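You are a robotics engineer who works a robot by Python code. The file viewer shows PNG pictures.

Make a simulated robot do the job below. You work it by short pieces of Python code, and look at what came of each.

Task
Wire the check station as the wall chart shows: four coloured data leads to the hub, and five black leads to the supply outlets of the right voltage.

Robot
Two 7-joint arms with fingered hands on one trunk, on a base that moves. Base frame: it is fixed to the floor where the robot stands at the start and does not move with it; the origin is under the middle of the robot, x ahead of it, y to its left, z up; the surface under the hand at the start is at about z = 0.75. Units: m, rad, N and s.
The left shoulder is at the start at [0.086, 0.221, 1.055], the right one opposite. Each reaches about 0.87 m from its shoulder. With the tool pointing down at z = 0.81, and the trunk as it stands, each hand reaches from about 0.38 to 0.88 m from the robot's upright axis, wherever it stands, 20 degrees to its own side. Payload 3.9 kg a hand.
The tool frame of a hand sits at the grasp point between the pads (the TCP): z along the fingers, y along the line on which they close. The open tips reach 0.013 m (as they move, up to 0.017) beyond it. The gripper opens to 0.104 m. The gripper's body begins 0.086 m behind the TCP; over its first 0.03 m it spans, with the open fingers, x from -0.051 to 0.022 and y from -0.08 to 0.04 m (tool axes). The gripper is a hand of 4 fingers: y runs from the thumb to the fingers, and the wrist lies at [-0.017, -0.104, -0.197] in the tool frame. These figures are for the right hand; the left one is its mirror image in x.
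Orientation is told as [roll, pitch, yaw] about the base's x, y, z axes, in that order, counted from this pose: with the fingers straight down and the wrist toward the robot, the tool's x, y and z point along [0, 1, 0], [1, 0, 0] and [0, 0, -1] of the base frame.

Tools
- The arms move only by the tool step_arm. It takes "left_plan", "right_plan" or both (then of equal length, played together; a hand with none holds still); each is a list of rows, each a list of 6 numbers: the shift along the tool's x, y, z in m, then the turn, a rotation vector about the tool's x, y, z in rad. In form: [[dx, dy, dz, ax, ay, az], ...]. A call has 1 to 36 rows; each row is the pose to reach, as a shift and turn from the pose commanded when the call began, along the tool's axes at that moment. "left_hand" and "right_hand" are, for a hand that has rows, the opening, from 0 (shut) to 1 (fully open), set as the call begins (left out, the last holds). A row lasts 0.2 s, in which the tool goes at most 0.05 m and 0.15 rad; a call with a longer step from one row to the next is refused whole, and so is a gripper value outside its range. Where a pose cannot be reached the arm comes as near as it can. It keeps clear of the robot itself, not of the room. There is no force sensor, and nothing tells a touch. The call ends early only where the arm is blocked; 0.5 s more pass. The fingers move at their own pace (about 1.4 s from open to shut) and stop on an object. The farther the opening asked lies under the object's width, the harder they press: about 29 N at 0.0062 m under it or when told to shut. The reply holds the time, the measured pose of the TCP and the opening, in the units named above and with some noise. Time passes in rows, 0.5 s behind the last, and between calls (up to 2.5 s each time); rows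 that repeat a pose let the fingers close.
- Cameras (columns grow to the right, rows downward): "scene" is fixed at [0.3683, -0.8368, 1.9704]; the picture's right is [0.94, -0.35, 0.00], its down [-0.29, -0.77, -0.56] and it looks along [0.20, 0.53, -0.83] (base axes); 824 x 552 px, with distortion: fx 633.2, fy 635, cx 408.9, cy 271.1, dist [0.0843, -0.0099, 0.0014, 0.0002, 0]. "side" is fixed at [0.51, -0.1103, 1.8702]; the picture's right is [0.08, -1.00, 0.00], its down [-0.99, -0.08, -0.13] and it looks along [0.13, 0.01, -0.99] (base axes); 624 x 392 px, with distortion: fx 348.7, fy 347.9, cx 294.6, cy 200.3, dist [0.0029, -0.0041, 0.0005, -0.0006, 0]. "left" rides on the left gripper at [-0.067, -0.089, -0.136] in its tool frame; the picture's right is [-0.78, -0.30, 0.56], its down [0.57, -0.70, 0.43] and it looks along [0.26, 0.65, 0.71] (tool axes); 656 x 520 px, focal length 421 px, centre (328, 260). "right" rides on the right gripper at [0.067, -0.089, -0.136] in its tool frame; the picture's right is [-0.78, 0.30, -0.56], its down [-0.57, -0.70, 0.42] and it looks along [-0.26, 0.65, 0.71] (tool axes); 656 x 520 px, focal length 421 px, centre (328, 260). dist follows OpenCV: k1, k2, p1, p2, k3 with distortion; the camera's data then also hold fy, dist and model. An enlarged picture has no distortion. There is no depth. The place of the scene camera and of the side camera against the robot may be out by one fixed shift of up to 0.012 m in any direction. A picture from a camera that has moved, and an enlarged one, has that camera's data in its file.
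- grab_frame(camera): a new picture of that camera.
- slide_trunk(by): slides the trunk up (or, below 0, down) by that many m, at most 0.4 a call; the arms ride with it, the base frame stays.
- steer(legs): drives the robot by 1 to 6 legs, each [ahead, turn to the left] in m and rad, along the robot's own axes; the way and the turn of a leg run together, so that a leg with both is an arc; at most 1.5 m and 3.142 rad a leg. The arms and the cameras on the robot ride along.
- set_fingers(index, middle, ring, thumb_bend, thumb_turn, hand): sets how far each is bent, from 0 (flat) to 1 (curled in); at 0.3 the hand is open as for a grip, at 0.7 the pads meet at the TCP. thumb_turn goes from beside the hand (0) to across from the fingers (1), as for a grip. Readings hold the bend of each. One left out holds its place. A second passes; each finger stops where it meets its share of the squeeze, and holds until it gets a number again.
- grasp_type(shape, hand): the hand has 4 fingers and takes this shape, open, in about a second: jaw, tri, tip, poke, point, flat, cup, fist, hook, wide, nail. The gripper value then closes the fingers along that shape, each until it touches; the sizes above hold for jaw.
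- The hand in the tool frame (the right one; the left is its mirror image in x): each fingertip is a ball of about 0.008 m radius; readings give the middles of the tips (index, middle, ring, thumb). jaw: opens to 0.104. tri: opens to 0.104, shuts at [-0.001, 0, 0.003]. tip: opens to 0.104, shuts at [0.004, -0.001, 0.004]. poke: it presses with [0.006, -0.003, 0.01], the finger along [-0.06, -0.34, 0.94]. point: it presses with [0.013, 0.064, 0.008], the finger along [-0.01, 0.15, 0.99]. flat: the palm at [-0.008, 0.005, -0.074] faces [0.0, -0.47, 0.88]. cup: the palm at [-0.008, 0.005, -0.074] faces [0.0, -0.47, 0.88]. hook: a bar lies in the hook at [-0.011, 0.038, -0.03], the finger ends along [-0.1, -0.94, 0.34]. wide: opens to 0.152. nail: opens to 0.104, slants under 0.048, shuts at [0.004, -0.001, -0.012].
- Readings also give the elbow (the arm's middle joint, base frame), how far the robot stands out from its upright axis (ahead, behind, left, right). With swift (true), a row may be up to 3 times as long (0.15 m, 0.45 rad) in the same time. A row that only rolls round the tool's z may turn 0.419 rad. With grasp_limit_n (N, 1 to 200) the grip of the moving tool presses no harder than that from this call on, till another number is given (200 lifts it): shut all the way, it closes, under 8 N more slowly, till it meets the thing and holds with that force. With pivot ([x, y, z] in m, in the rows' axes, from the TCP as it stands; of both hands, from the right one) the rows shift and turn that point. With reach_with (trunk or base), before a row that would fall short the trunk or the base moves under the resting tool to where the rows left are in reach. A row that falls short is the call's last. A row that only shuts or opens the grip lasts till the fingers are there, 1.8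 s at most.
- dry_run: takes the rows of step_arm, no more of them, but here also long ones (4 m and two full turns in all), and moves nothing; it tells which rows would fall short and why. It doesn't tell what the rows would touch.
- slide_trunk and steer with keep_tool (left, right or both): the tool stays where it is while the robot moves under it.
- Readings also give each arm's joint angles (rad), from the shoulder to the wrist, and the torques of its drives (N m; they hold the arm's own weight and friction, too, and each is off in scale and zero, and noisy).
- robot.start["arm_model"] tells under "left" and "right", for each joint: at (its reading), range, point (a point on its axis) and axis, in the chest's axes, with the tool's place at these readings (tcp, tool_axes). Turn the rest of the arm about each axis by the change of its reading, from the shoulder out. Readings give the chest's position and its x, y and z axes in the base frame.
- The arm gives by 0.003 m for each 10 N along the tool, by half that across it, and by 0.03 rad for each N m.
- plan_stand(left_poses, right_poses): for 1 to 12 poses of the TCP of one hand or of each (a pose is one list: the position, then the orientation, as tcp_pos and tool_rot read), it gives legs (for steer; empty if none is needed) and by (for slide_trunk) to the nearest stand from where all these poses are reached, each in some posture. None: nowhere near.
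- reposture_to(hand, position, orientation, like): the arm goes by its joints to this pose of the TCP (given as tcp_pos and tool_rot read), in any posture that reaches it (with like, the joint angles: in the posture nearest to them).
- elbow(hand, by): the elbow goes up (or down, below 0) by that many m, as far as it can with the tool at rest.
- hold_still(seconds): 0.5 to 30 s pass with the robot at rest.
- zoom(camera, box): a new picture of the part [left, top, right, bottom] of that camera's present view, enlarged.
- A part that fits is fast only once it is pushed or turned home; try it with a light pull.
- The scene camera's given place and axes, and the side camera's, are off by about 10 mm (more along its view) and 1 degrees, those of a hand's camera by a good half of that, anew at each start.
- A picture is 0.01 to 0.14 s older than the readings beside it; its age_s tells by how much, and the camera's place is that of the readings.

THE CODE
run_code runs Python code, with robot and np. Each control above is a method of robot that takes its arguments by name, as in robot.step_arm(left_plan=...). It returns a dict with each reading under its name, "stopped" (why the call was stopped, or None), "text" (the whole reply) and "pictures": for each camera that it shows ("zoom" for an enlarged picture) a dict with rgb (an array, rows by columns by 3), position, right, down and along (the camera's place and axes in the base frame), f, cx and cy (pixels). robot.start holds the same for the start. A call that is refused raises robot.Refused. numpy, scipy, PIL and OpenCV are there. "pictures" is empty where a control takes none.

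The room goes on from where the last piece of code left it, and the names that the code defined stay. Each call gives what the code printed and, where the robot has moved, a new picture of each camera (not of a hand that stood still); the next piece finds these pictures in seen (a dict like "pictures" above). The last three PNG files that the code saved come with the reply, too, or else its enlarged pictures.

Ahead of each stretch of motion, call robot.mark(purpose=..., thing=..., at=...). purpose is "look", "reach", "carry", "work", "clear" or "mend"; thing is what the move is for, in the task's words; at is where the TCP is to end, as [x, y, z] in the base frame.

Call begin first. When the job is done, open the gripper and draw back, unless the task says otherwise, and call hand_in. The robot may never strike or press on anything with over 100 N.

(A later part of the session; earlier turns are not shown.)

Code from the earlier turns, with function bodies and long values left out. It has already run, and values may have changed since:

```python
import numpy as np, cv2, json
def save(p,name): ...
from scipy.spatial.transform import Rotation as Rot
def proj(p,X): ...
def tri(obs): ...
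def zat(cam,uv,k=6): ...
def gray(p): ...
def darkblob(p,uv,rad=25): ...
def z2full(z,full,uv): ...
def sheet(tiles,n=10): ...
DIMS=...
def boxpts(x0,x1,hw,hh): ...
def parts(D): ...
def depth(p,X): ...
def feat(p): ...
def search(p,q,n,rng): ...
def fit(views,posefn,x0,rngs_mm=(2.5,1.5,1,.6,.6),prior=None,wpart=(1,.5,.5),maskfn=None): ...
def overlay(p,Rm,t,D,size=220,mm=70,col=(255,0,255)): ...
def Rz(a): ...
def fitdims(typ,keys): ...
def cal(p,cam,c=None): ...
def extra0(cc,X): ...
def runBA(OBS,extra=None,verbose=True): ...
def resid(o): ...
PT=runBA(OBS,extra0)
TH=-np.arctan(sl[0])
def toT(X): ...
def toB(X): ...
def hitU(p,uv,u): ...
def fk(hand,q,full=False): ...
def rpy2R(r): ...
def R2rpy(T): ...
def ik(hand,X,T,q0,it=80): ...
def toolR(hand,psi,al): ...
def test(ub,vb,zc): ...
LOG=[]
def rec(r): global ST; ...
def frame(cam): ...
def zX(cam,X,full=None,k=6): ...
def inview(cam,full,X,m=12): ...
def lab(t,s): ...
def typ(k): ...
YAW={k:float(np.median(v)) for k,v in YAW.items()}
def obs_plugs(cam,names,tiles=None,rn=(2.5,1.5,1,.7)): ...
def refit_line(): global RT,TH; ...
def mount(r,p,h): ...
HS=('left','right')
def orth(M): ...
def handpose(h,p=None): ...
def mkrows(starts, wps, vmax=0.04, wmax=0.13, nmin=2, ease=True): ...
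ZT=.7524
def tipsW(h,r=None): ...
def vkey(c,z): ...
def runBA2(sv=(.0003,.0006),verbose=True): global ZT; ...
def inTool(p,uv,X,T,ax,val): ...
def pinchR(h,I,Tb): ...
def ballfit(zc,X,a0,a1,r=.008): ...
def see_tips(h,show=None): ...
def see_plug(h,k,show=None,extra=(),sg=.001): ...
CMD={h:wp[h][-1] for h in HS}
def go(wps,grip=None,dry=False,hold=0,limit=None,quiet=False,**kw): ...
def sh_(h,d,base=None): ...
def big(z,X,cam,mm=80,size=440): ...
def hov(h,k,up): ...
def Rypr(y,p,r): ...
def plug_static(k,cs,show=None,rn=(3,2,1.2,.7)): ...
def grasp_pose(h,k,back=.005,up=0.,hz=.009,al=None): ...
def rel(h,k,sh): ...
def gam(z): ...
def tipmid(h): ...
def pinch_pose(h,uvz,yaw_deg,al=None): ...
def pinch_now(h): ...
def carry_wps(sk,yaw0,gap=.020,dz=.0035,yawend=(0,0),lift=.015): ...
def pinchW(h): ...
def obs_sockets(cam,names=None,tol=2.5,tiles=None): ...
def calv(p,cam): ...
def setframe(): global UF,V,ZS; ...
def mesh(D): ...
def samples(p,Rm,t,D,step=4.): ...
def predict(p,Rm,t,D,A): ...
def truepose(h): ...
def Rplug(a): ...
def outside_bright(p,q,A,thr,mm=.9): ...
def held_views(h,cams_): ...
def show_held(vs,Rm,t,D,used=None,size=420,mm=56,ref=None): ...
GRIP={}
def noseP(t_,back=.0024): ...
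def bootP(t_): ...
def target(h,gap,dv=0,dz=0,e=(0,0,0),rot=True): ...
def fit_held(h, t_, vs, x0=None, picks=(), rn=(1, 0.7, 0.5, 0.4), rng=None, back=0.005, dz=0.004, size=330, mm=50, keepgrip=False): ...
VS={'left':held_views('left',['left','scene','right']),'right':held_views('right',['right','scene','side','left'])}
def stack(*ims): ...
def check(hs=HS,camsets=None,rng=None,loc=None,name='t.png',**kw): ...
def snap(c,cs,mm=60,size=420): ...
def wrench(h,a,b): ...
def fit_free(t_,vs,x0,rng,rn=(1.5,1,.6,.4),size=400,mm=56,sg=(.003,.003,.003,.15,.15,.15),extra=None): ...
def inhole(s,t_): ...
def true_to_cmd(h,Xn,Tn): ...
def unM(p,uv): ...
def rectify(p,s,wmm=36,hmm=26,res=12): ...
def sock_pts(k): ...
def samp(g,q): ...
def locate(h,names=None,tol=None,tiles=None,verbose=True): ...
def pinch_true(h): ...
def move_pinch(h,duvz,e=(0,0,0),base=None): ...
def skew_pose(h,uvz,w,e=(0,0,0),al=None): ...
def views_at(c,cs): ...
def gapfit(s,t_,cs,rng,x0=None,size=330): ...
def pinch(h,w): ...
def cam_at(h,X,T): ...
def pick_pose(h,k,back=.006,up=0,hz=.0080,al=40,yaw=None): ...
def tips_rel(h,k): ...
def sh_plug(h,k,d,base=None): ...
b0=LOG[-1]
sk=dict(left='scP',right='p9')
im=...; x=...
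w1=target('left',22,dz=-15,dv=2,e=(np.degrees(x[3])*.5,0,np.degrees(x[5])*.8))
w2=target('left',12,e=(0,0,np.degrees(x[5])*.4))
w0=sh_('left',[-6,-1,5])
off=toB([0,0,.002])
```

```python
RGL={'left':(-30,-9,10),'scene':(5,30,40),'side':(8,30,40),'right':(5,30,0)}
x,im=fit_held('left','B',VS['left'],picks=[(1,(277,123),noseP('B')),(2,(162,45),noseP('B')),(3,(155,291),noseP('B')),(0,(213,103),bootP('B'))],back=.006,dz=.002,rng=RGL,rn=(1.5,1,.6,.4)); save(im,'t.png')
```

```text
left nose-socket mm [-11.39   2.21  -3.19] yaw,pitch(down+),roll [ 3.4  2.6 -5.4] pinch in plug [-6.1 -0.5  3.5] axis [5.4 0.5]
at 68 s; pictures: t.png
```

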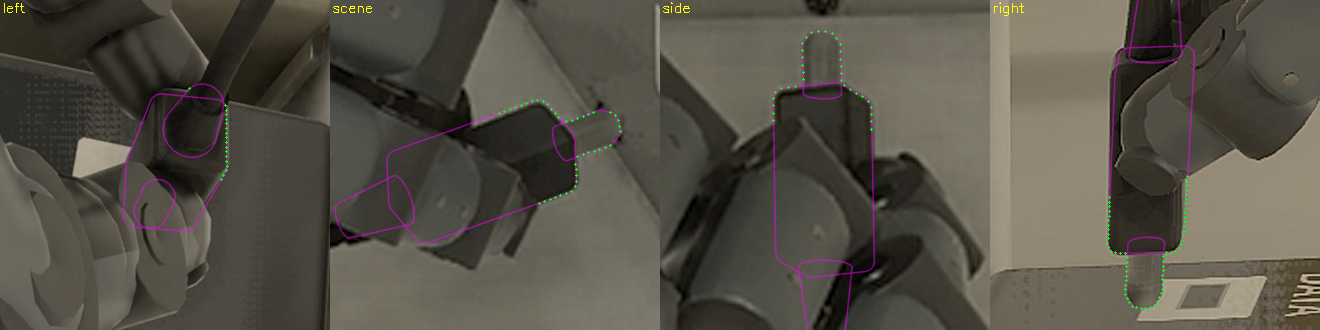

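```python
w=target('left',1.8,e=(0,0,-4))
robot.mark(purpose='carry',thing='black lead for the scanner (9V)',at=w[0].tolist())
r=go({'left':[sh_('left',[-4,0,0],w),w]},vmax=.005)
RGL={'left':(-30,-9,10),'scene':(5,19,40),'side':(8,19,40),'right':(5,20,0)}
o=check(['left'],back=.006,dz=.003,rng={'left':RGL},rn=(1.3,.9,.6,.4)); 
```

```text
left 3 rows; cam-cmd [-0.1  1.4 -4.7] tcp-cmd [-0.4  0.2 -5.8] deg [-0.19  0.25  0.03] w 0.0087 tips [-0.0084, 0.0104, 0.0025] [0.0017, -0.012, 0.0027]
left located scD:27/0.03 prD:24/0.13 prP:20/0.12 h1:80/0.04 h2:80/0.04 h3:80/0.07 h4:80/0.05 hP:76/0.07 p12:42/0.08 shift [ 0.39  0.03 -1.16] mrad [-0.3  0.4 -0.1]
right located scD:36/0.07 scP:65/0.05 prD:23/0.08 prP:20/0.06 h1:80/0.05 h2:73/0.04 h3:12/0.08 p5:76/0.05 p18:42/0.05 p9:30/0.08 shift [-0.06  1.12 -0.04] mrad [ 0.8 -1.  -1.1]
left nose-socket mm [-1.59  1.48  1.06] yaw,pitch(down+),roll [ 3.9  0.8 -3.4] pinch in plug [-7.5  1.1  3.9] axis [10.4 -1. ]
at 71 s; pictures: scene, left, side, t.png
```

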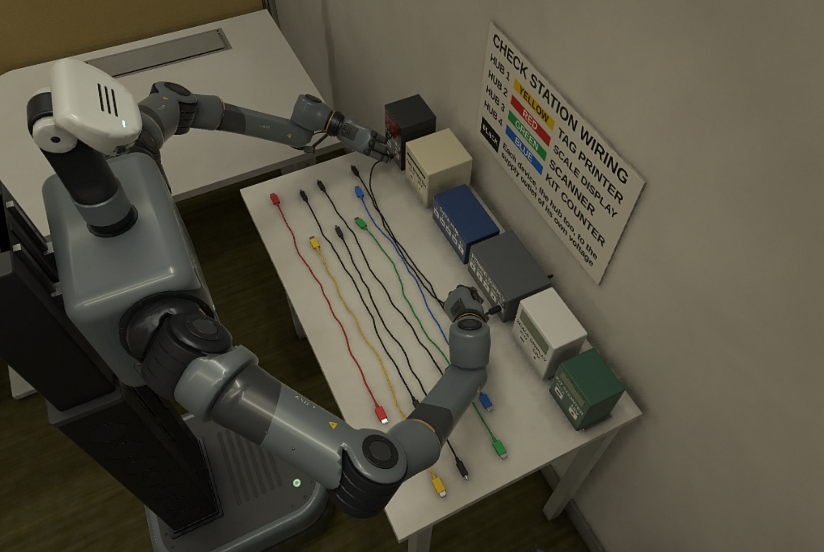

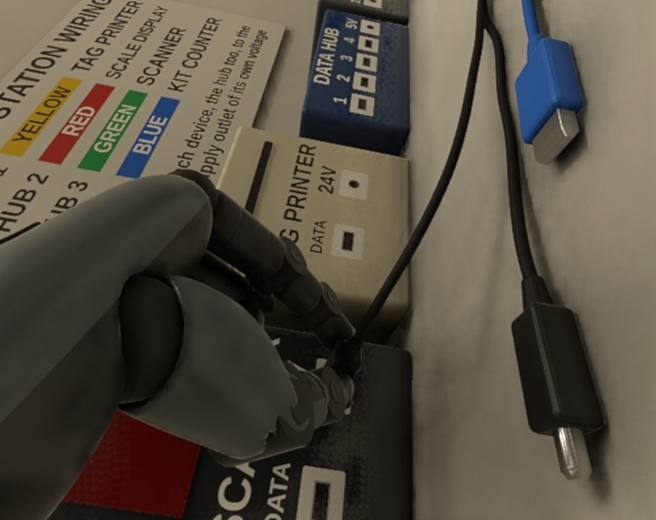

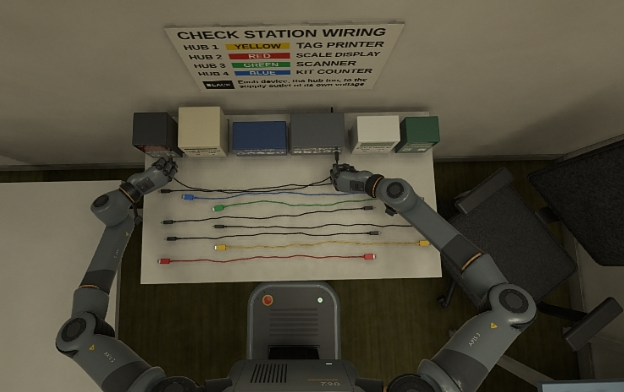

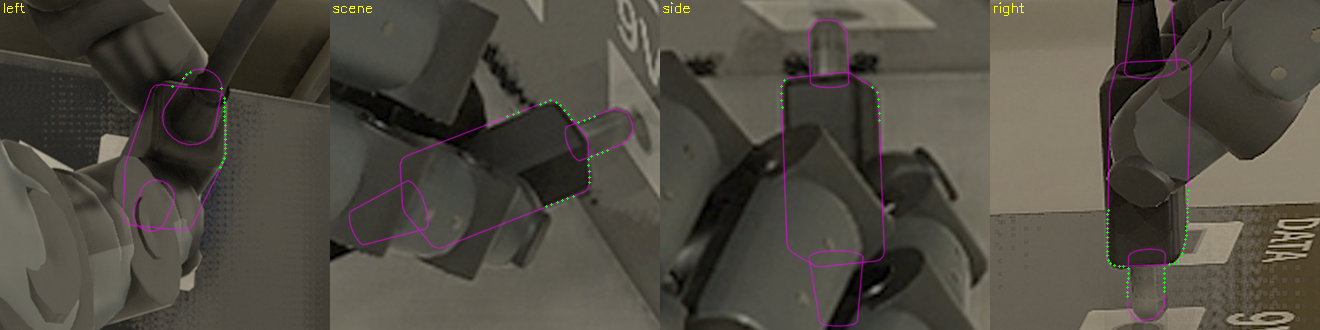

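```python
RGL={'left':(0,0,0),'scene':(5,22,40),'side':(8,22,40),'right':(-30,22,48)}
x,im=fit_held('left','B',VS['left'],picks=[(3,(146,22),[-.019,0,0]),(3,(157,255),[.0137,0,0])],back=.006,dz=.003,rng=RGL,rn=(1.,.6,.4)); save(im,'t.png')
```

```text
left nose-socket mm [-2.17 -4.31  2.71] yaw,pitch(down+),roll [-8.8 -4.8 -2.9] pinch in plug [-7.   0.1  5.1] axis [-2.7 -1.4]
at 71 s; pictures: t.png
```

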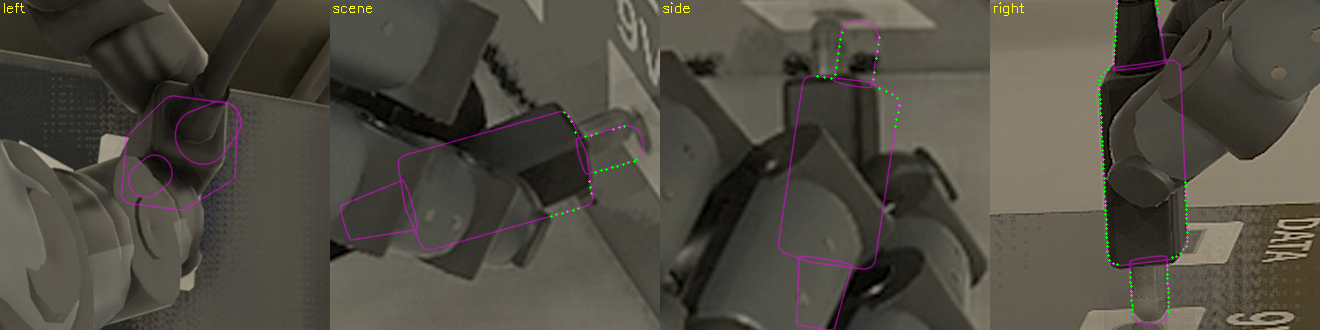

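```python
x,im=fit_held('left','B',VS['left'],picks=[(3,(146,22),[-.019,0,0]),(3,(157,255),[.0137,0,0]),(1,(287,126),noseP('B')),(2,(168,35),noseP('B')),(2,(169,80),[.0137,0,0])],back=.006,dz=.003,rng=RGL,rn=(1.,.6,.4)); save(im,'t.png')
```

```text
left nose-socket mm [-1.41  0.87  2.  ] yaw,pitch(down+),roll [ 1.2 -3.5 -3.4] pinch in plug [-7.4  0.2  5.2] axis [ 7.3 -1.6]
at 71 s; pictures: t.png
```

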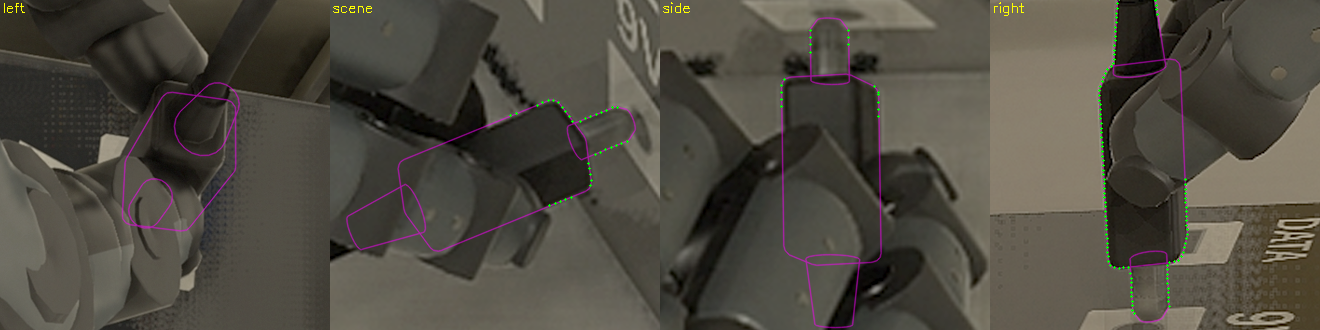

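```python
def show_sock(h,vs,x,t_,size=330,mm=30):
    ims=[];D=DIMS[t_]
    for p in vs:
        q=dict(p); q['_c']=PT[sk[h]]+toB([-.005,0,0]); im=show_held([q],Rplug(x[3:]),x[:3],D,size=size,mm=mm); M=q['_M']
        P,N,K=sock_pts(sk[h])
        for uv in proj(q,P): cv2.circle(im,tuple(np.round(uv*M[0,0]+M[:,2]).astype(int).tolist()),1,(0,255,255),-1)
        ims.append(im)
    return np.hstack(ims)
save(show_sock('left',VS['left'],x,'B'),'t.png')
```

```text
at 71 s; pictures: t.png
```

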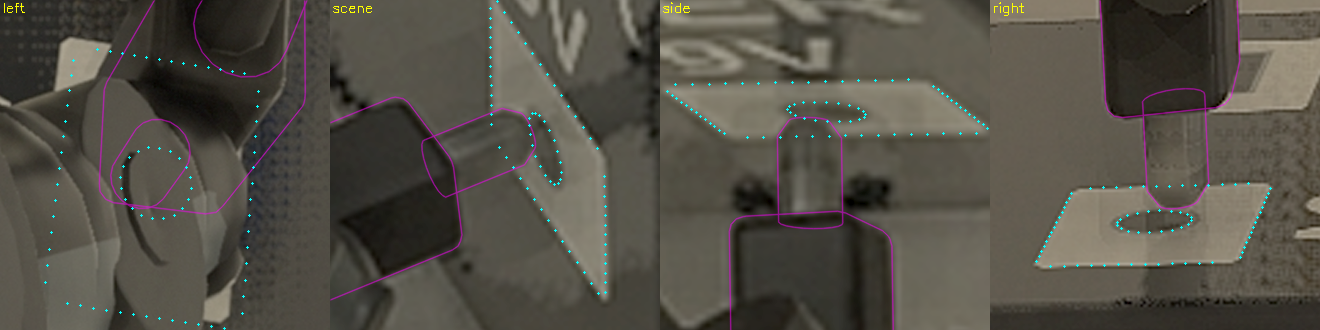

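```python
w0=target('left',1.2,dz=-.4,e=(0,0,-3)); w1=sh_('left',[5,0,0],w0)
robot.mark(purpose='work',thing='black lead into the scanner 9V inlet',at=w1[0].tolist())
b0=LOG[-1]
r=go({'left':[w0,w1]},vmax=.003); print(wrench('left',b0,LOG[-1]))
c=PT['scP']+toB([-.014,0,0]); save(snap(c,['scene','side','right'],mm=50,size=330),'t.png')
```

```text
left 3 rows; cam-cmd [-1.   1.7 -4.5] tcp-cmd [-0.6 -0.2 -5.7] deg [-0.32  0.12  0.05] w 0.0076 tips [-0.0083, 0.0102, 0.0044] [0.0022, -0.0117, 0.0021]
(array([2.7867, 0.1144, 0.4967]), array([ 1.77,  0.58,  0.17,  0.44,  0.36, -0.28, -0.09]))
at 72 s; pictures: scene, left, side, t.png
```

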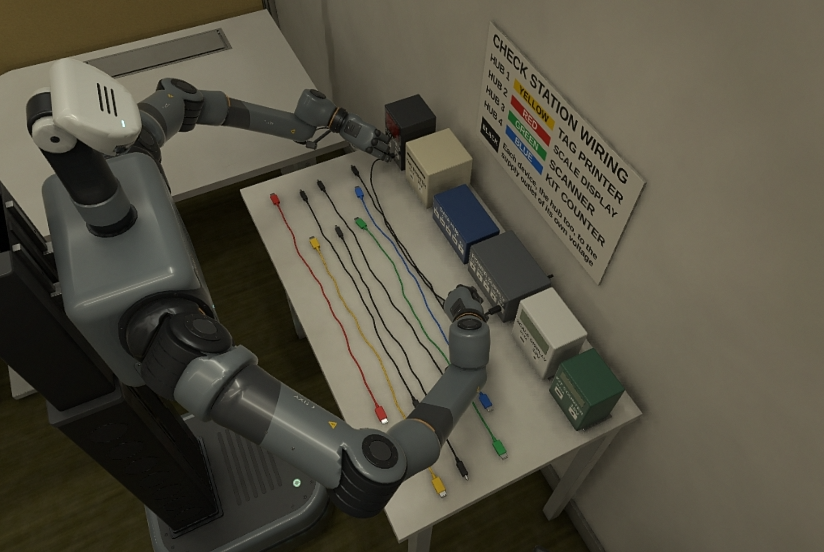

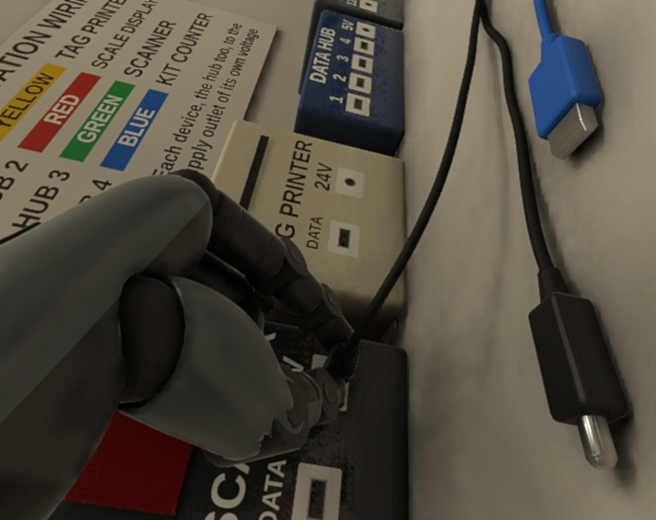

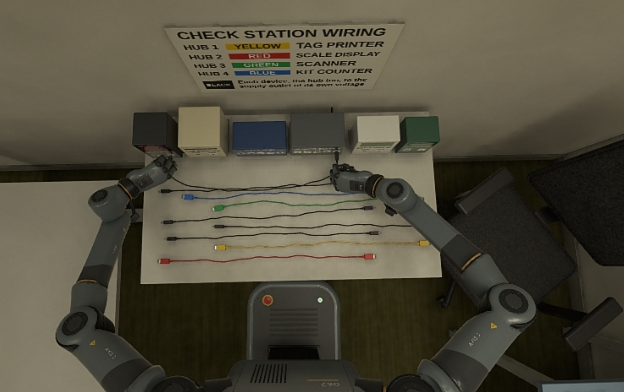

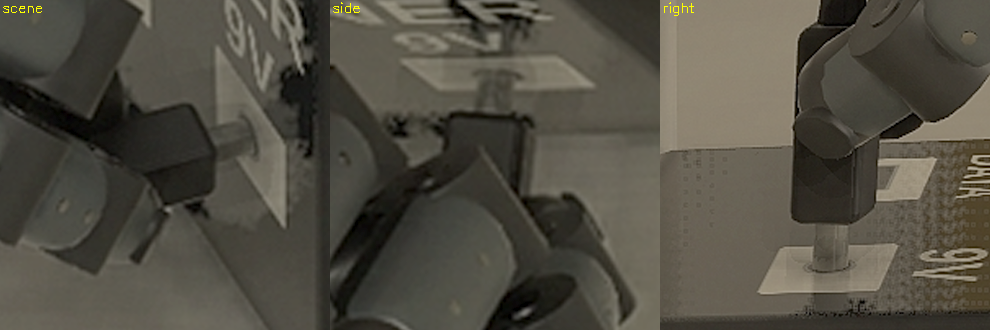

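```python
w1=sh_('left',[13.5,-.5,-.5])
robot.mark(purpose='work',thing='black lead into the scanner 9V inlet',at=w1[0].tolist())
r=go({'left':[w1]},vmax=.004); print(wrench('left',b0,LOG[-1]))
save(snap(c,['scene','side','right'],mm=50,size=330),'t.png')
```

```text
left 4 rows; cam-cmd [-6.1  0.7 -4.3] tcp-cmd [-5.7  0.5 -4.7] deg [-0.15  0.48  0.16] w 0.0076 tips [-0.0067, 0.0086, 0.0027] [0.0042, -0.0097, 0.0008]
(array([14.3728, -1.9152, -0.5148]), array([ 7.2 , -1.44,  2.29, -0.33,  0.86, -0.89, -0.32]))
at 73 s; pictures: scene, left, side, t.png
```

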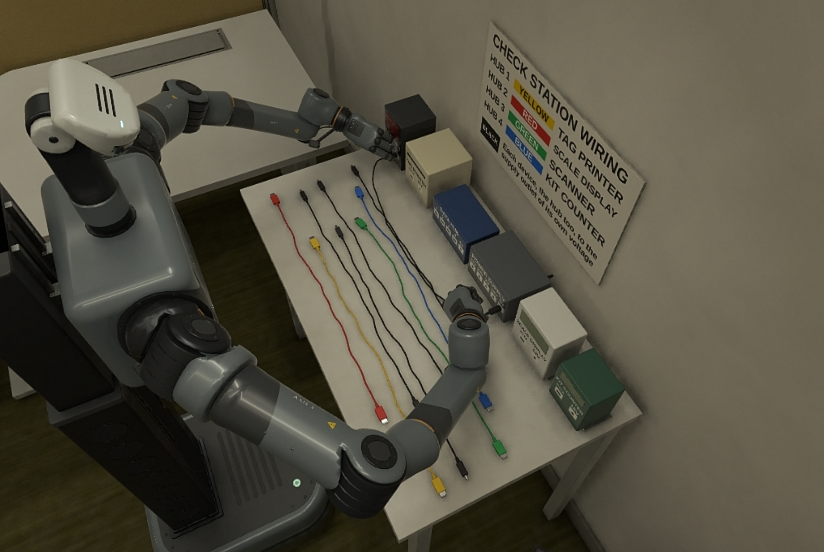

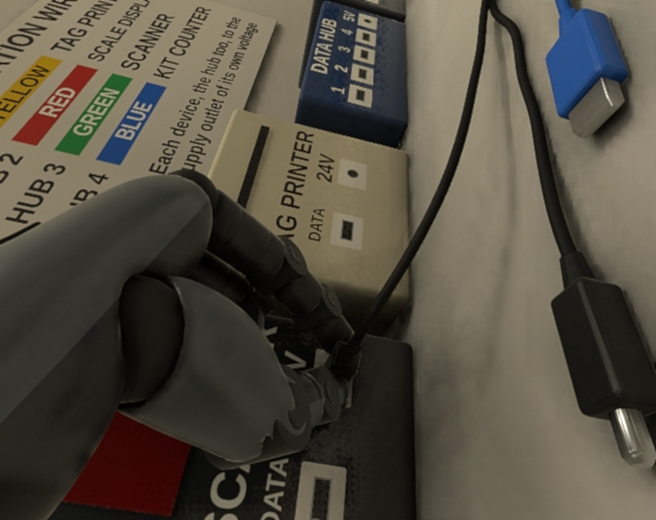

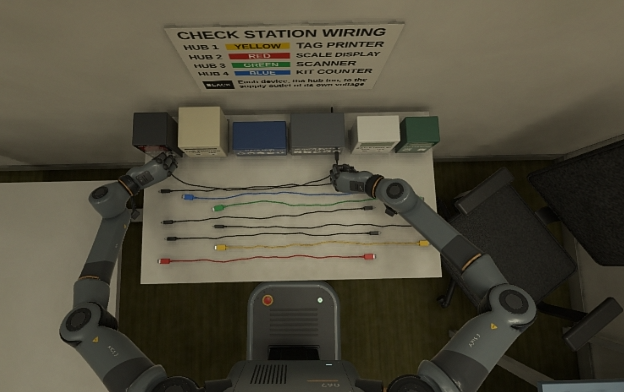

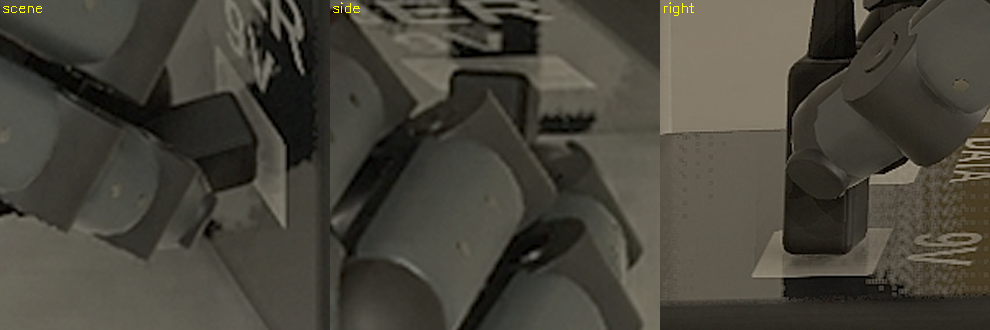

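```python
w=sh_('left',[-8.5,0,0]); robot.mark(purpose='work',thing='black lead in the scanner 9V inlet',at=w[0].tolist())
r=go({'left':[w]},vmax=.006); print(wrench('left',b0,LOG[-1]))
locate('right')
x,im=gapfit('scP','B',['right','scene','side'],{'right':(4,14,0),'scene':(6,14,30),'side':(10,14,30)}); save(im,'t.png')
def nominal_grip(h,t_,back=.006,dz=.003,al=40):
    I,Tb=pinch(h,DIMS[t_]['W']); T=toolR(h,0,np.radians(al))@pinchR(h,I,Tb).T
    return T.T,(I+Tb)/2+T.T@[back,0,-dz],t_
Rg,tg,_=nominal_grip('left','B',al=45); print('in hand vs nominal',np.degrees(Rot.from_matrix(Rg.T@GRIP['left'][0]).as_euler('ZYX')),Rg.T@(GRIP['left'][1]-tg)*1000)
```

```text
left 2 rows; cam-cmd [ 0.5  0.8 -4.7] tcp-cmd [ 1.4  0.7 -4.7] deg [-0.25  0.12  0.29] w 0.0077 tips [-0.0067, 0.0086, 0.0027] [0.0042, -0.0097, 0.0008]
(array([-0.1924, -2.0111,  0.9036]), array([ 1.19, -1.12, -0.54,  0.58,  0.08,  0.55,  0.03]))
right located scD:15/0.07 scP:14/0.04 prD:23/0.04 prP:20/0.08 h1:79/0.05 h2:75/0.05 h3:17/0.05 p5:76/0.05 p18:42/0.05 p9:29/0.06 shift [-0.63  1.96 -0.44] mrad [ 0.2 -0.7 -0.3]
scP gap mm 0.53 angles [-1.4  1.1  2.7]
in hand vs nominal [ 0.6856 -1.2     1.7579] [ 0.488  -0.4035 -1.1406]
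at 74 s; pictures: scene, side, t.png
```

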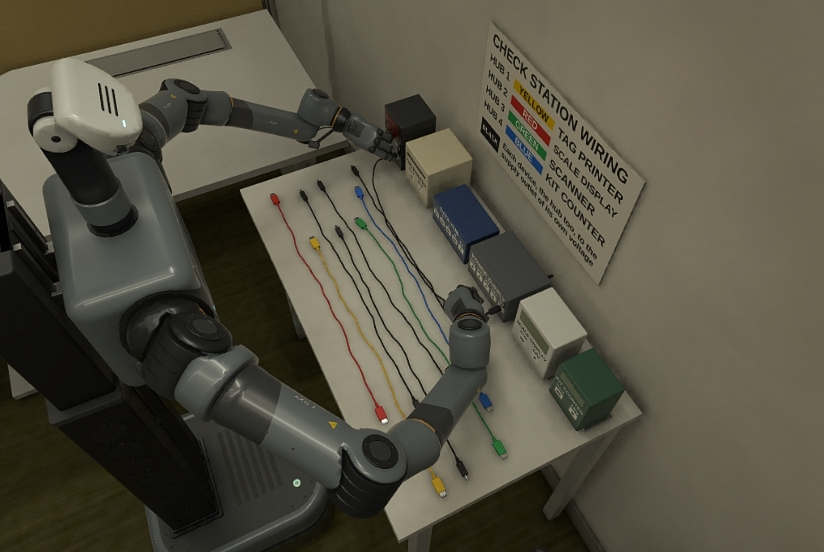

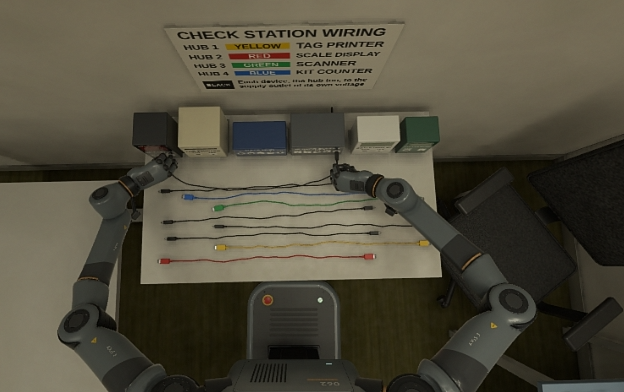

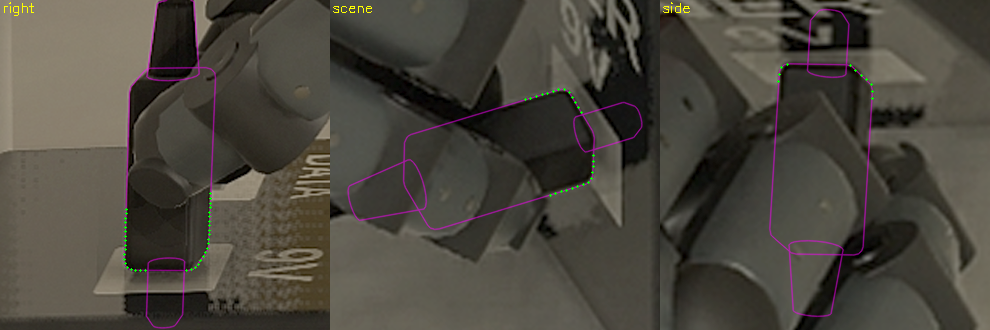

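```python
def lying(k,cs,sh=None,rn=(3,2,1.2,.7,.4),sg=.004):
    t_=typ(k); D=DIMS[t_]; c=PT[k].copy(); c[2]=ZT+D['H']/2; vs=views_at(c,cs); x0=np.hstack([c,YAW[k]-TH,0,0])
    x,im=fit_free(t_,vs,x0,{a:(-30,14 if t_=='B' else 30,35) for a in cs},rn=rn,size=220,sg=(sg,sg,.00015,.2,.003,.003))
    print(k,toT(x[:3]),'shift',np.round(toT(x[:3]-c)*1000,1),'yaw',round(np.degrees(x[3]),1)); PT[k]=x[:3].copy(); YAW[k]=TH+x[3]
    if sh is not None: sh.append(im)
YAW['k2L']=TH+np.radians(92); YAW['k2R']=TH+np.radians(-88.3)
sh=[]; lying('k2L',['scene','side'],sh); print(toT(PT['k2R'])); save(np.hstack(sh),'t.png')
def release_wps(h,up=25,back=10):
    a=sh_(h,[0,0,0]); return [a,sh_(h,[-back,0,up])]
def to_pick(h,k,yaw_now,hov=.014,**kw):
    X,T=CMD[h]; p0=toT(X+T@tipmid(h)); p1=toT(PT[k]); y1=np.degrees(YAW[k]-TH); w=DIMS[typ(k)]['W']
    pm=(p0+p1)/2; pm[0]=min(pm[0],.735); pm[2]=.83
    return [skew_pose(h,pm,w,((yaw_now+y1)/2,0,0),np.radians(40)),pick_pose(h,k,up=hov+.022,**kw),pick_pose(h,k,up=hov,**kw)]
OFF={'left':np.array([.3,0,-4.3]),'right':np.array([.2,1.,-1.])}
ks=dict(left='k2L',right='k2R')
wp={'left':[sh_('left',[0,0,0]),sh_('left',[-1,0,0]),sh_('left',[-12,0,25])]+to_pick('left','k2L',0),'right':[CMD['right']]*3+to_pick('right','k2R',10)}
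go(wp,dry=True);
```

```text
k2L [0.6901 0.2498 0.7566] shift [ 0.8 -1.2  0.1] yaw 91.5
[ 0.7031 -0.3961  0.7565]
25 rows; every row is in reach
at 74 s; pictures: scene, side, t.png
```

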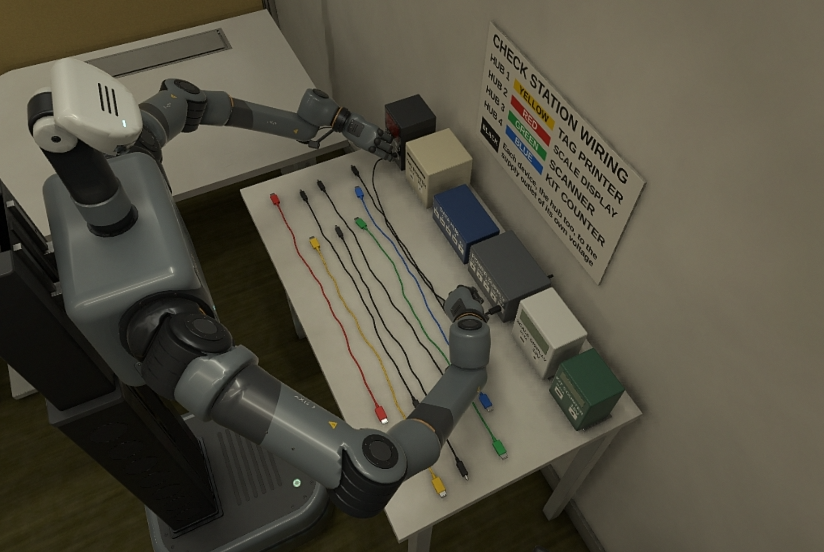

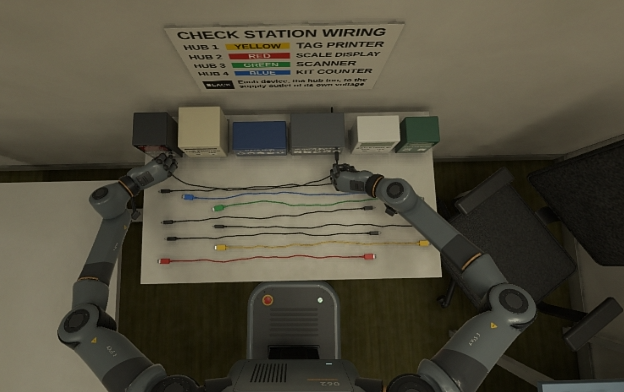

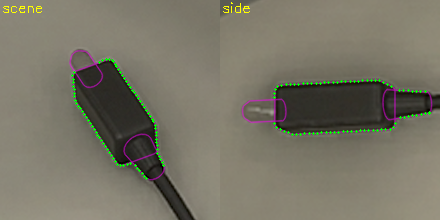

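```python
def release(hs,g,up=26,back=10,pre=(0,0,0)):
    wp={h:[sh_(h,pre),sh_(h,np.array(pre)+[-1,0,1.5]),sh_(h,np.array(pre)+[-back,0,up])] for h in hs}
    robot.mark(purpose='clear',thing='the plugged-in lead',at=wp[hs[0]][-1][0].tolist())
    return go(wp,grip={h:g for h in hs},vmax=.014,ease=False)
release(['left'],.21)
wp={'left':to_pick('left','k2L',0),'right':to_pick('right','k2R',10)}
robot.mark(purpose='reach',thing='black lead for the tag printer (24V)',at=wp['left'][-1][0].tolist())
r=go(wp)
def hover_check(ks,name='t.png',cams={}):
    sh=[];out={}
    for h,k in ks.items():
        locate(h); t_=typ(k); D=DIMS[t_]; c=PT[k].copy(); c[2]=ZT+D['H']/2; vs=views_at(c,[h]); x0=np.hstack([c,YAW[k]-TH,0,0])
        x,im=fit_free(t_,vs,x0,{h:(-30,4,0)},rn=(2.5,1.5,1,.6,.4),size=260,mm=50,sg=(.001,.001,.0007,.05,.003,.003)); sh.append(im)
        o=vs[0]['position']; d=(c-o)/np.linalg.norm(c-o); s=x[:3]-c; st=s-d*(s@d); print(k,'seen shift',np.round(toT(st)*1000,1),'along ray',round(s@d*1000,1),'yaw',round(np.degrees(x[3]),1),'was',round(np.degrees(YAW[k]-TH),1))
        out[h]=tips_rel(h,k)
    save(np.hstack(sh),name); return out
TR=hover_check(ks)
```

```text
left 5 rows; cam-cmd [-0.4  1.6 -3.1] tcp-cmd [ 0.1  0.2 -5.4] deg [-0.24  0.17  0.21] w 0.0225 tips [-0.0081, 0.0168, 0.0039] [0.0001, -0.0184, 0.0028]
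left 22 rows; cam-cmd [ 1.7 -1.1 -1.9] tcp-cmd [ 0.2 -1.  -4.9] deg [-0.25  0.09  0.27] w 0.0225 tips [-0.0081, 0.0168, 0.0039] [0.0001, -0.0184, 0.0028]
right 22 rows; cam-cmd [ 1.   1.6 -0.6] tcp-cmd [ 0.6  1.4 -1.4] deg [ 0.19 -0.47  0.18] w 0.022 tips [0.0086, 0.0183, 0.0043] [0.0, -0.0203, 0.0036]
left located scD:69/0.06 scP:36/0.08 shift [-0.53  0.45 -1.34] mrad [ 0.   0.2 -0.2]
k2L seen shift [-0.  -0.  -0.1] along ray 2.1 yaw 91.5 was 91.5
left tips seen [-0.0084  0.0174  0.0036] [-0.0003 -0.0191  0.0033] read [-0.0081  0.0168  0.0039] [ 0.0001 -0.0184  0.0028]
left tips (fwd,left,height) [[-6.7, -20.7, 25.7], [-8.8, 16.4, 21.1]] mid [-7.7 -2.1 23.4] true-cmd [ 1.2 -0.6 -3.2]
right located sdD:24/0.09 sdP:11/0.18 kcD:73/0.04 shift [-0.36 -0.08 -0.38] mrad [-0.1  1.  -0.7]
k2R seen shift [ 0.6  0.5 -0.6] along ray 3.6 yaw -88.2 was -88.3
right tips seen [0.0074 0.0183 0.0038] [-0.0003 -0.0203  0.0035] read [0.0086 0.0183 0.0043] [ 0.     -0.0203  0.0036]
right tips (fwd,left,height) [[-4.0, 20.0, 25.5], [-9.0, -18.1, 16.6]] mid [-6.5  1.  21. ] true-cmd [ 0.6  1.5 -0.8]
at 81 s; pictures: scene, right, left, side, t.png
```

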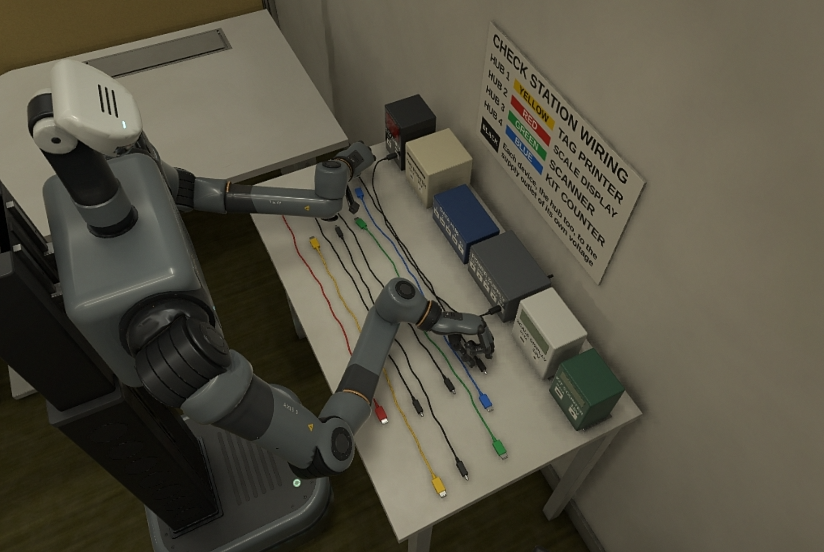

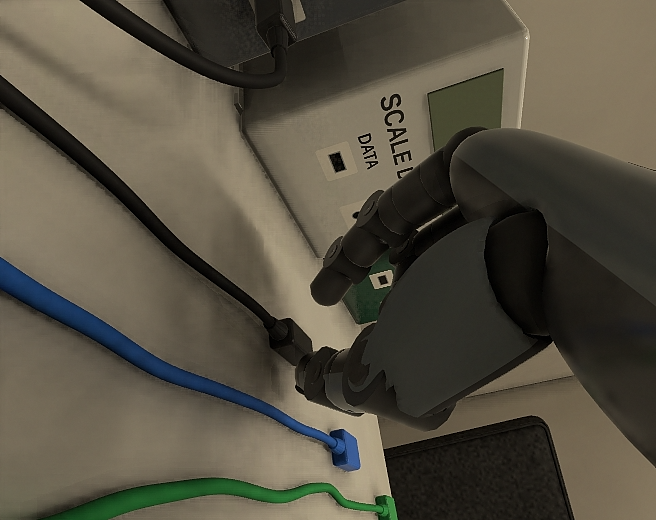

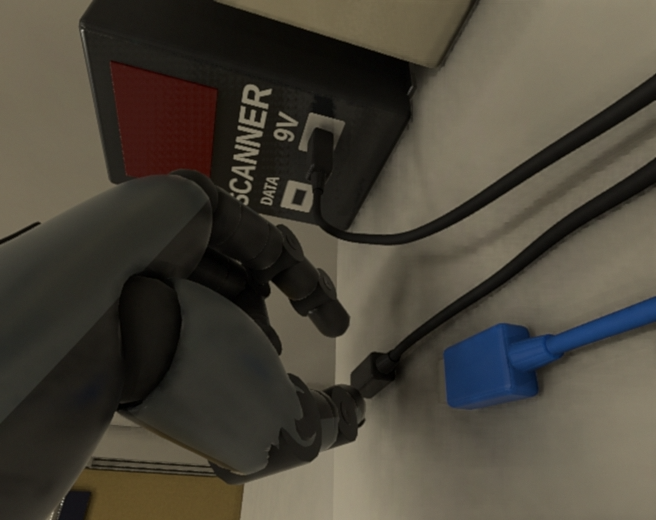

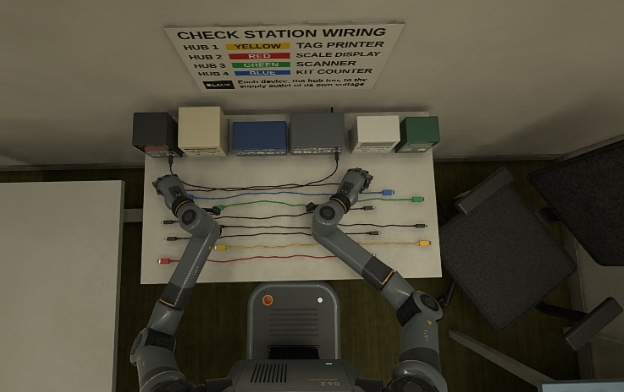

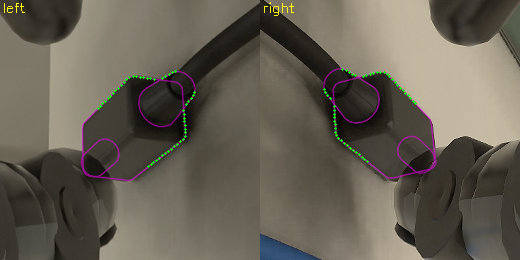

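```python
def descend_wps(h,k,L_,back=6.5,diff=2.5,low=7.6,lat=0,dyaw=0):
    X,T=CMD[h]; Rk=Rz(YAW[k]); m=X+T@tipmid(h); dy=L_[0,1]-L_[1,1]
    roll=(diff-(L_[0,2]-L_[1,2]))/dy; Rd=Rk@Rypr(np.radians(dyaw),0,roll)@Rk.T; T2=Rd@T; mid=L_.mean(0)
    d=np.array([-back-mid[0],lat-mid[1],low+diff/2-mid[2]]); X2=m+Rk@d/1000-T2@tipmid(h)
    print(h,'roll',round(np.degrees(roll),1),'d',np.round(d,1))
    return [(X2-[0,0,d[2]*.55/1000],T2),(X2,T2)]
wp={h:descend_wps(h,ks[h],TR[h]) for h in HS}
robot.mark(purpose='reach',thing='black lead for the tag printer (24V)',at=wp['left'][-1][0].tolist())
b0=LOG[-1]; r=go(wp,vmax=.007,wmax=.1)
for h in HS: locate(h); tips_rel(h,ks[h]); print(wrench(h,b0,LOG[-1])[0])
save(np.hstack([snap(PT[ks[h]],[h],size=300) for h in HS]),'t.png')
```

```text
left roll 3.3 d [  1.2   2.1 -14.6]
right roll -9.6 d [ -0.   -1.  -12.2]
left 3 rows; cam-cmd [ 2.8 -0.9 -1.5] tcp-cmd [ 1.9 -1.5 -2.6] deg [-0.04 -0.24  0.23] w 0.0225 tips [-0.0081, 0.0168, 0.0039] [0.0021, -0.0189, 0.0023]
right 3 rows; cam-cmd [-1.   1.9  0.8] tcp-cmd [-0.3  1.9  0.2] deg [-0.31 -0.46  0.24] w 0.022 tips [0.0086, 0.0183, 0.0043] [-0.0012, -0.0193, 0.003]
left located scD:57/0.05 scP:35/0.15 shift [-0.36  0.34 -0.42] mrad [-0.1  0.1 -0.2]
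left tips seen [-0.0084  0.0175  0.0036] [ 0.0012 -0.0192  0.0029] read [-0.0081  0.0168  0.0039] [ 0.0021 -0.0189  0.0023]
left tips (fwd,left,height) [[-5.4, -19.9, 11.4], [-6.7, 17.9, 9.9]] mid [-6.1 -1.  10.7] true-cmd [ 2.4 -0.6 -2. ]
[ 0.3462  0.3302 -4.3686]
right located sdD:24/0.02 shift [-0.23 -0.55 -0.44] mrad [-0.7 -0.1  0.1]
right tips seen [0.0074 0.0183 0.0038] [-0.0008 -0.0199  0.0035] read [0.0086 0.0183 0.0043] [-0.0012 -0.0193  0.003 ]
right tips (fwd,left,height) [[-3.9, 17.6, 11.3], [-8.4, -21.3, 9.1]] mid [-6.1 -1.9 10.2] true-cmd [-1.4  1.3  0.4]
[ 0.2567  0.5035 -1.3144]
at 82 s; pictures: scene, right, left, side, t.png
```

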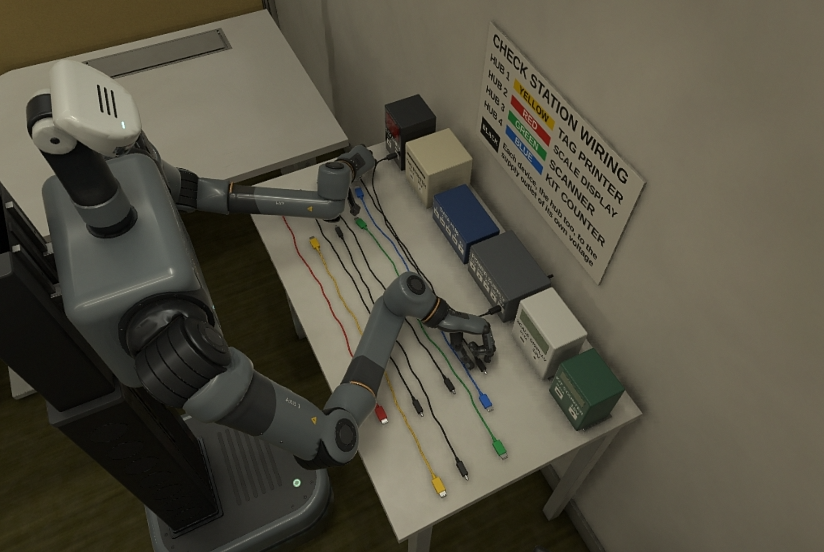

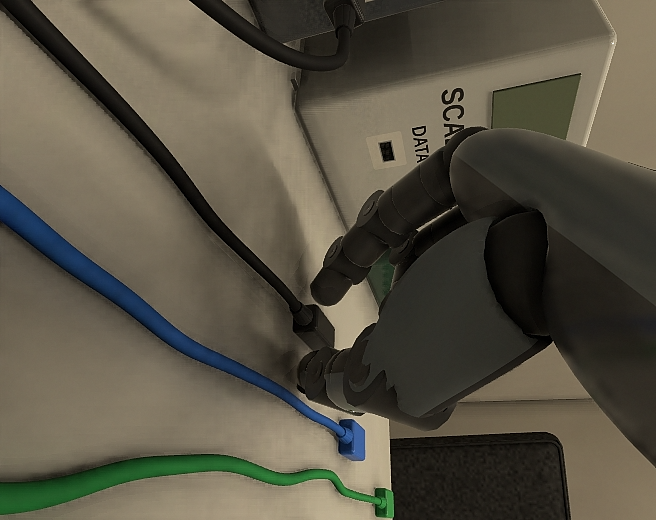

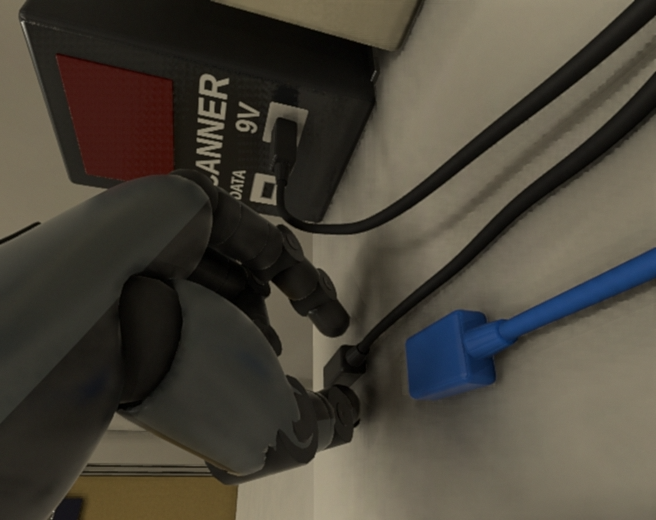

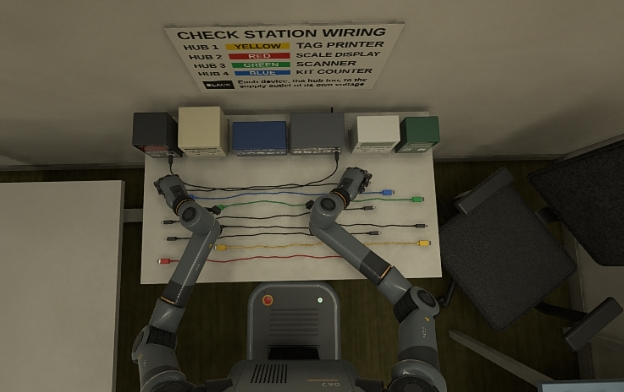

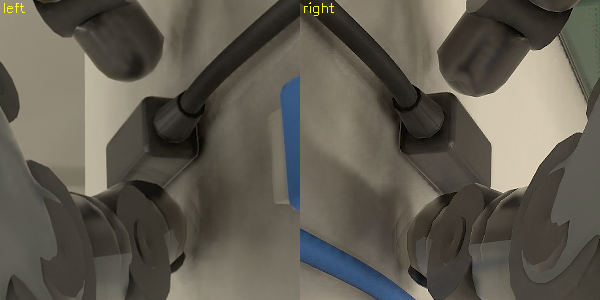

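```python
wp={'left':[sh_plug('left','k2L',[0,1,-.5])],'right':[sh_plug('right','k2R',[0,1.5,-1])]}
r=go(wp,grip={h:0 for h in HS},nmin=1,limit=20)
save(np.hstack([snap(PT[ks[h]],[h],size=330) for h in HS]),'t.png')
```

```text
left 1 rows; cam-cmd [ 2.3 -0.3 -3.1] tcp-cmd [ 2.5 -1.8 -3.7] deg [-0.08 -0.29  0.26] w 0.01 tips [-0.0084, 0.0121, 0.0045] [0.0027, -0.0124, 0.0036]
right 1 rows; cam-cmd [-0.8  2.6  0.9] tcp-cmd [-0.7  2.   0.4] deg [-0.25 -0.36  0.15] w 0.0082 tips [0.0082, 0.0126, 0.0041] [-0.0009, -0.0134, 0.0029]
at 83 s; pictures: scene, right, left, side, t.png
```

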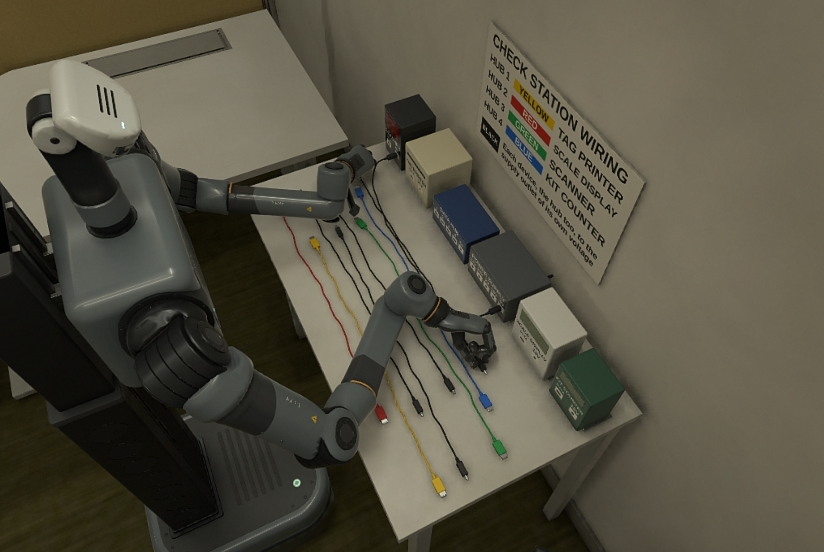

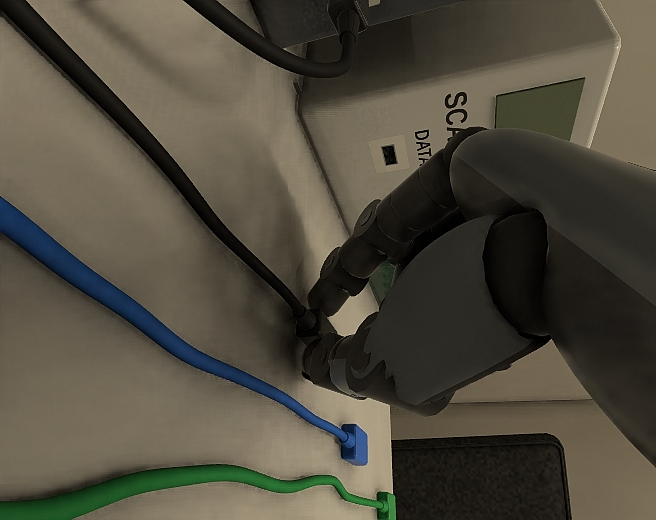

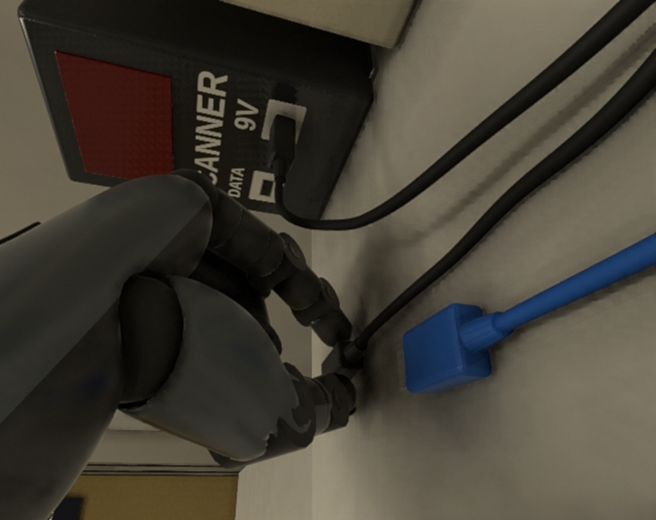

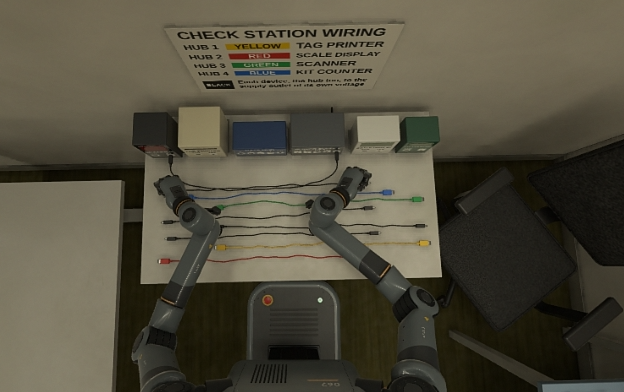

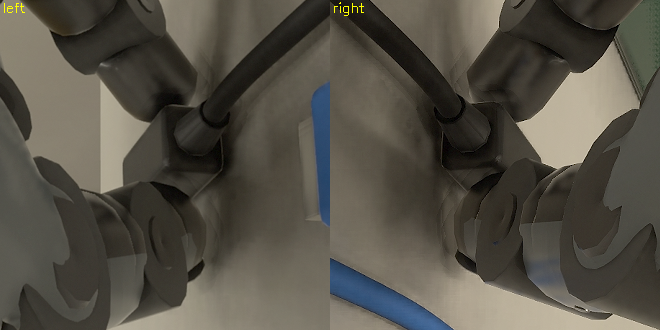

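```python
r=robot.grab_frame(camera='left'); print(r['text'], list(r.keys()))
save(np.hstack([snap(PT[ks[h]],[h],size=330) for h in HS]),'t.png')
```

```text
taken ['stopped', 'text', 'taken', 'pictures']
at 83 s; pictures: t.png
```

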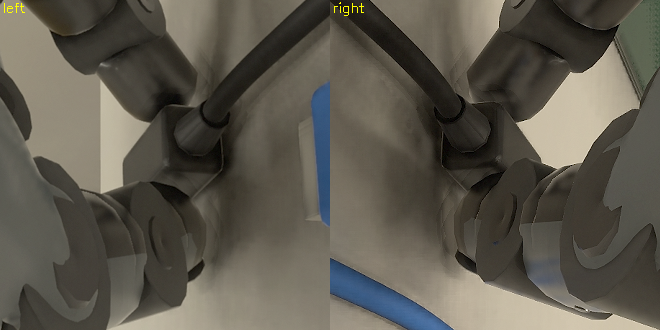

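```python
wp={'left':[sh_('left',[0,-.5,5]),sh_('left',[-12,-2,24]),sh_('left',[-85,-4,42])],'right':[sh_('right',[0,.5,5]),sh_('right',[-12,2,24]),sh_('right',[-95,4,42])]}
robot.mark(purpose='carry',thing='black lead for the hub (5V)',at=wp['left'][-1][0].tolist())
r=go(wp,vmax=.025)
save(np.hstack([snap(pinchW(h),[h],size=330) for h in HS]),'t.png')
```

```text
left 6 rows; cam-cmd [ 1.5 -1.  -4.8] tcp-cmd [ 0.1 -0.1 -3.2] deg [-0.2  -0.21  0.27] w 0.0077 tips [-0.009, 0.0105, 0.0032] [0.0028, -0.0113, 0.0021]
right 6 rows; cam-cmd [-1.5  2.4 -2.5] tcp-cmd [-0.6  1.6 -1.1] deg [-0.2  -0.31  0.22] w 0.0089 tips [0.0082, 0.0098, 0.0029] [-0.0026, -0.0106, 0.002]
at 85 s; pictures: scene, right, left, side, t.png
```

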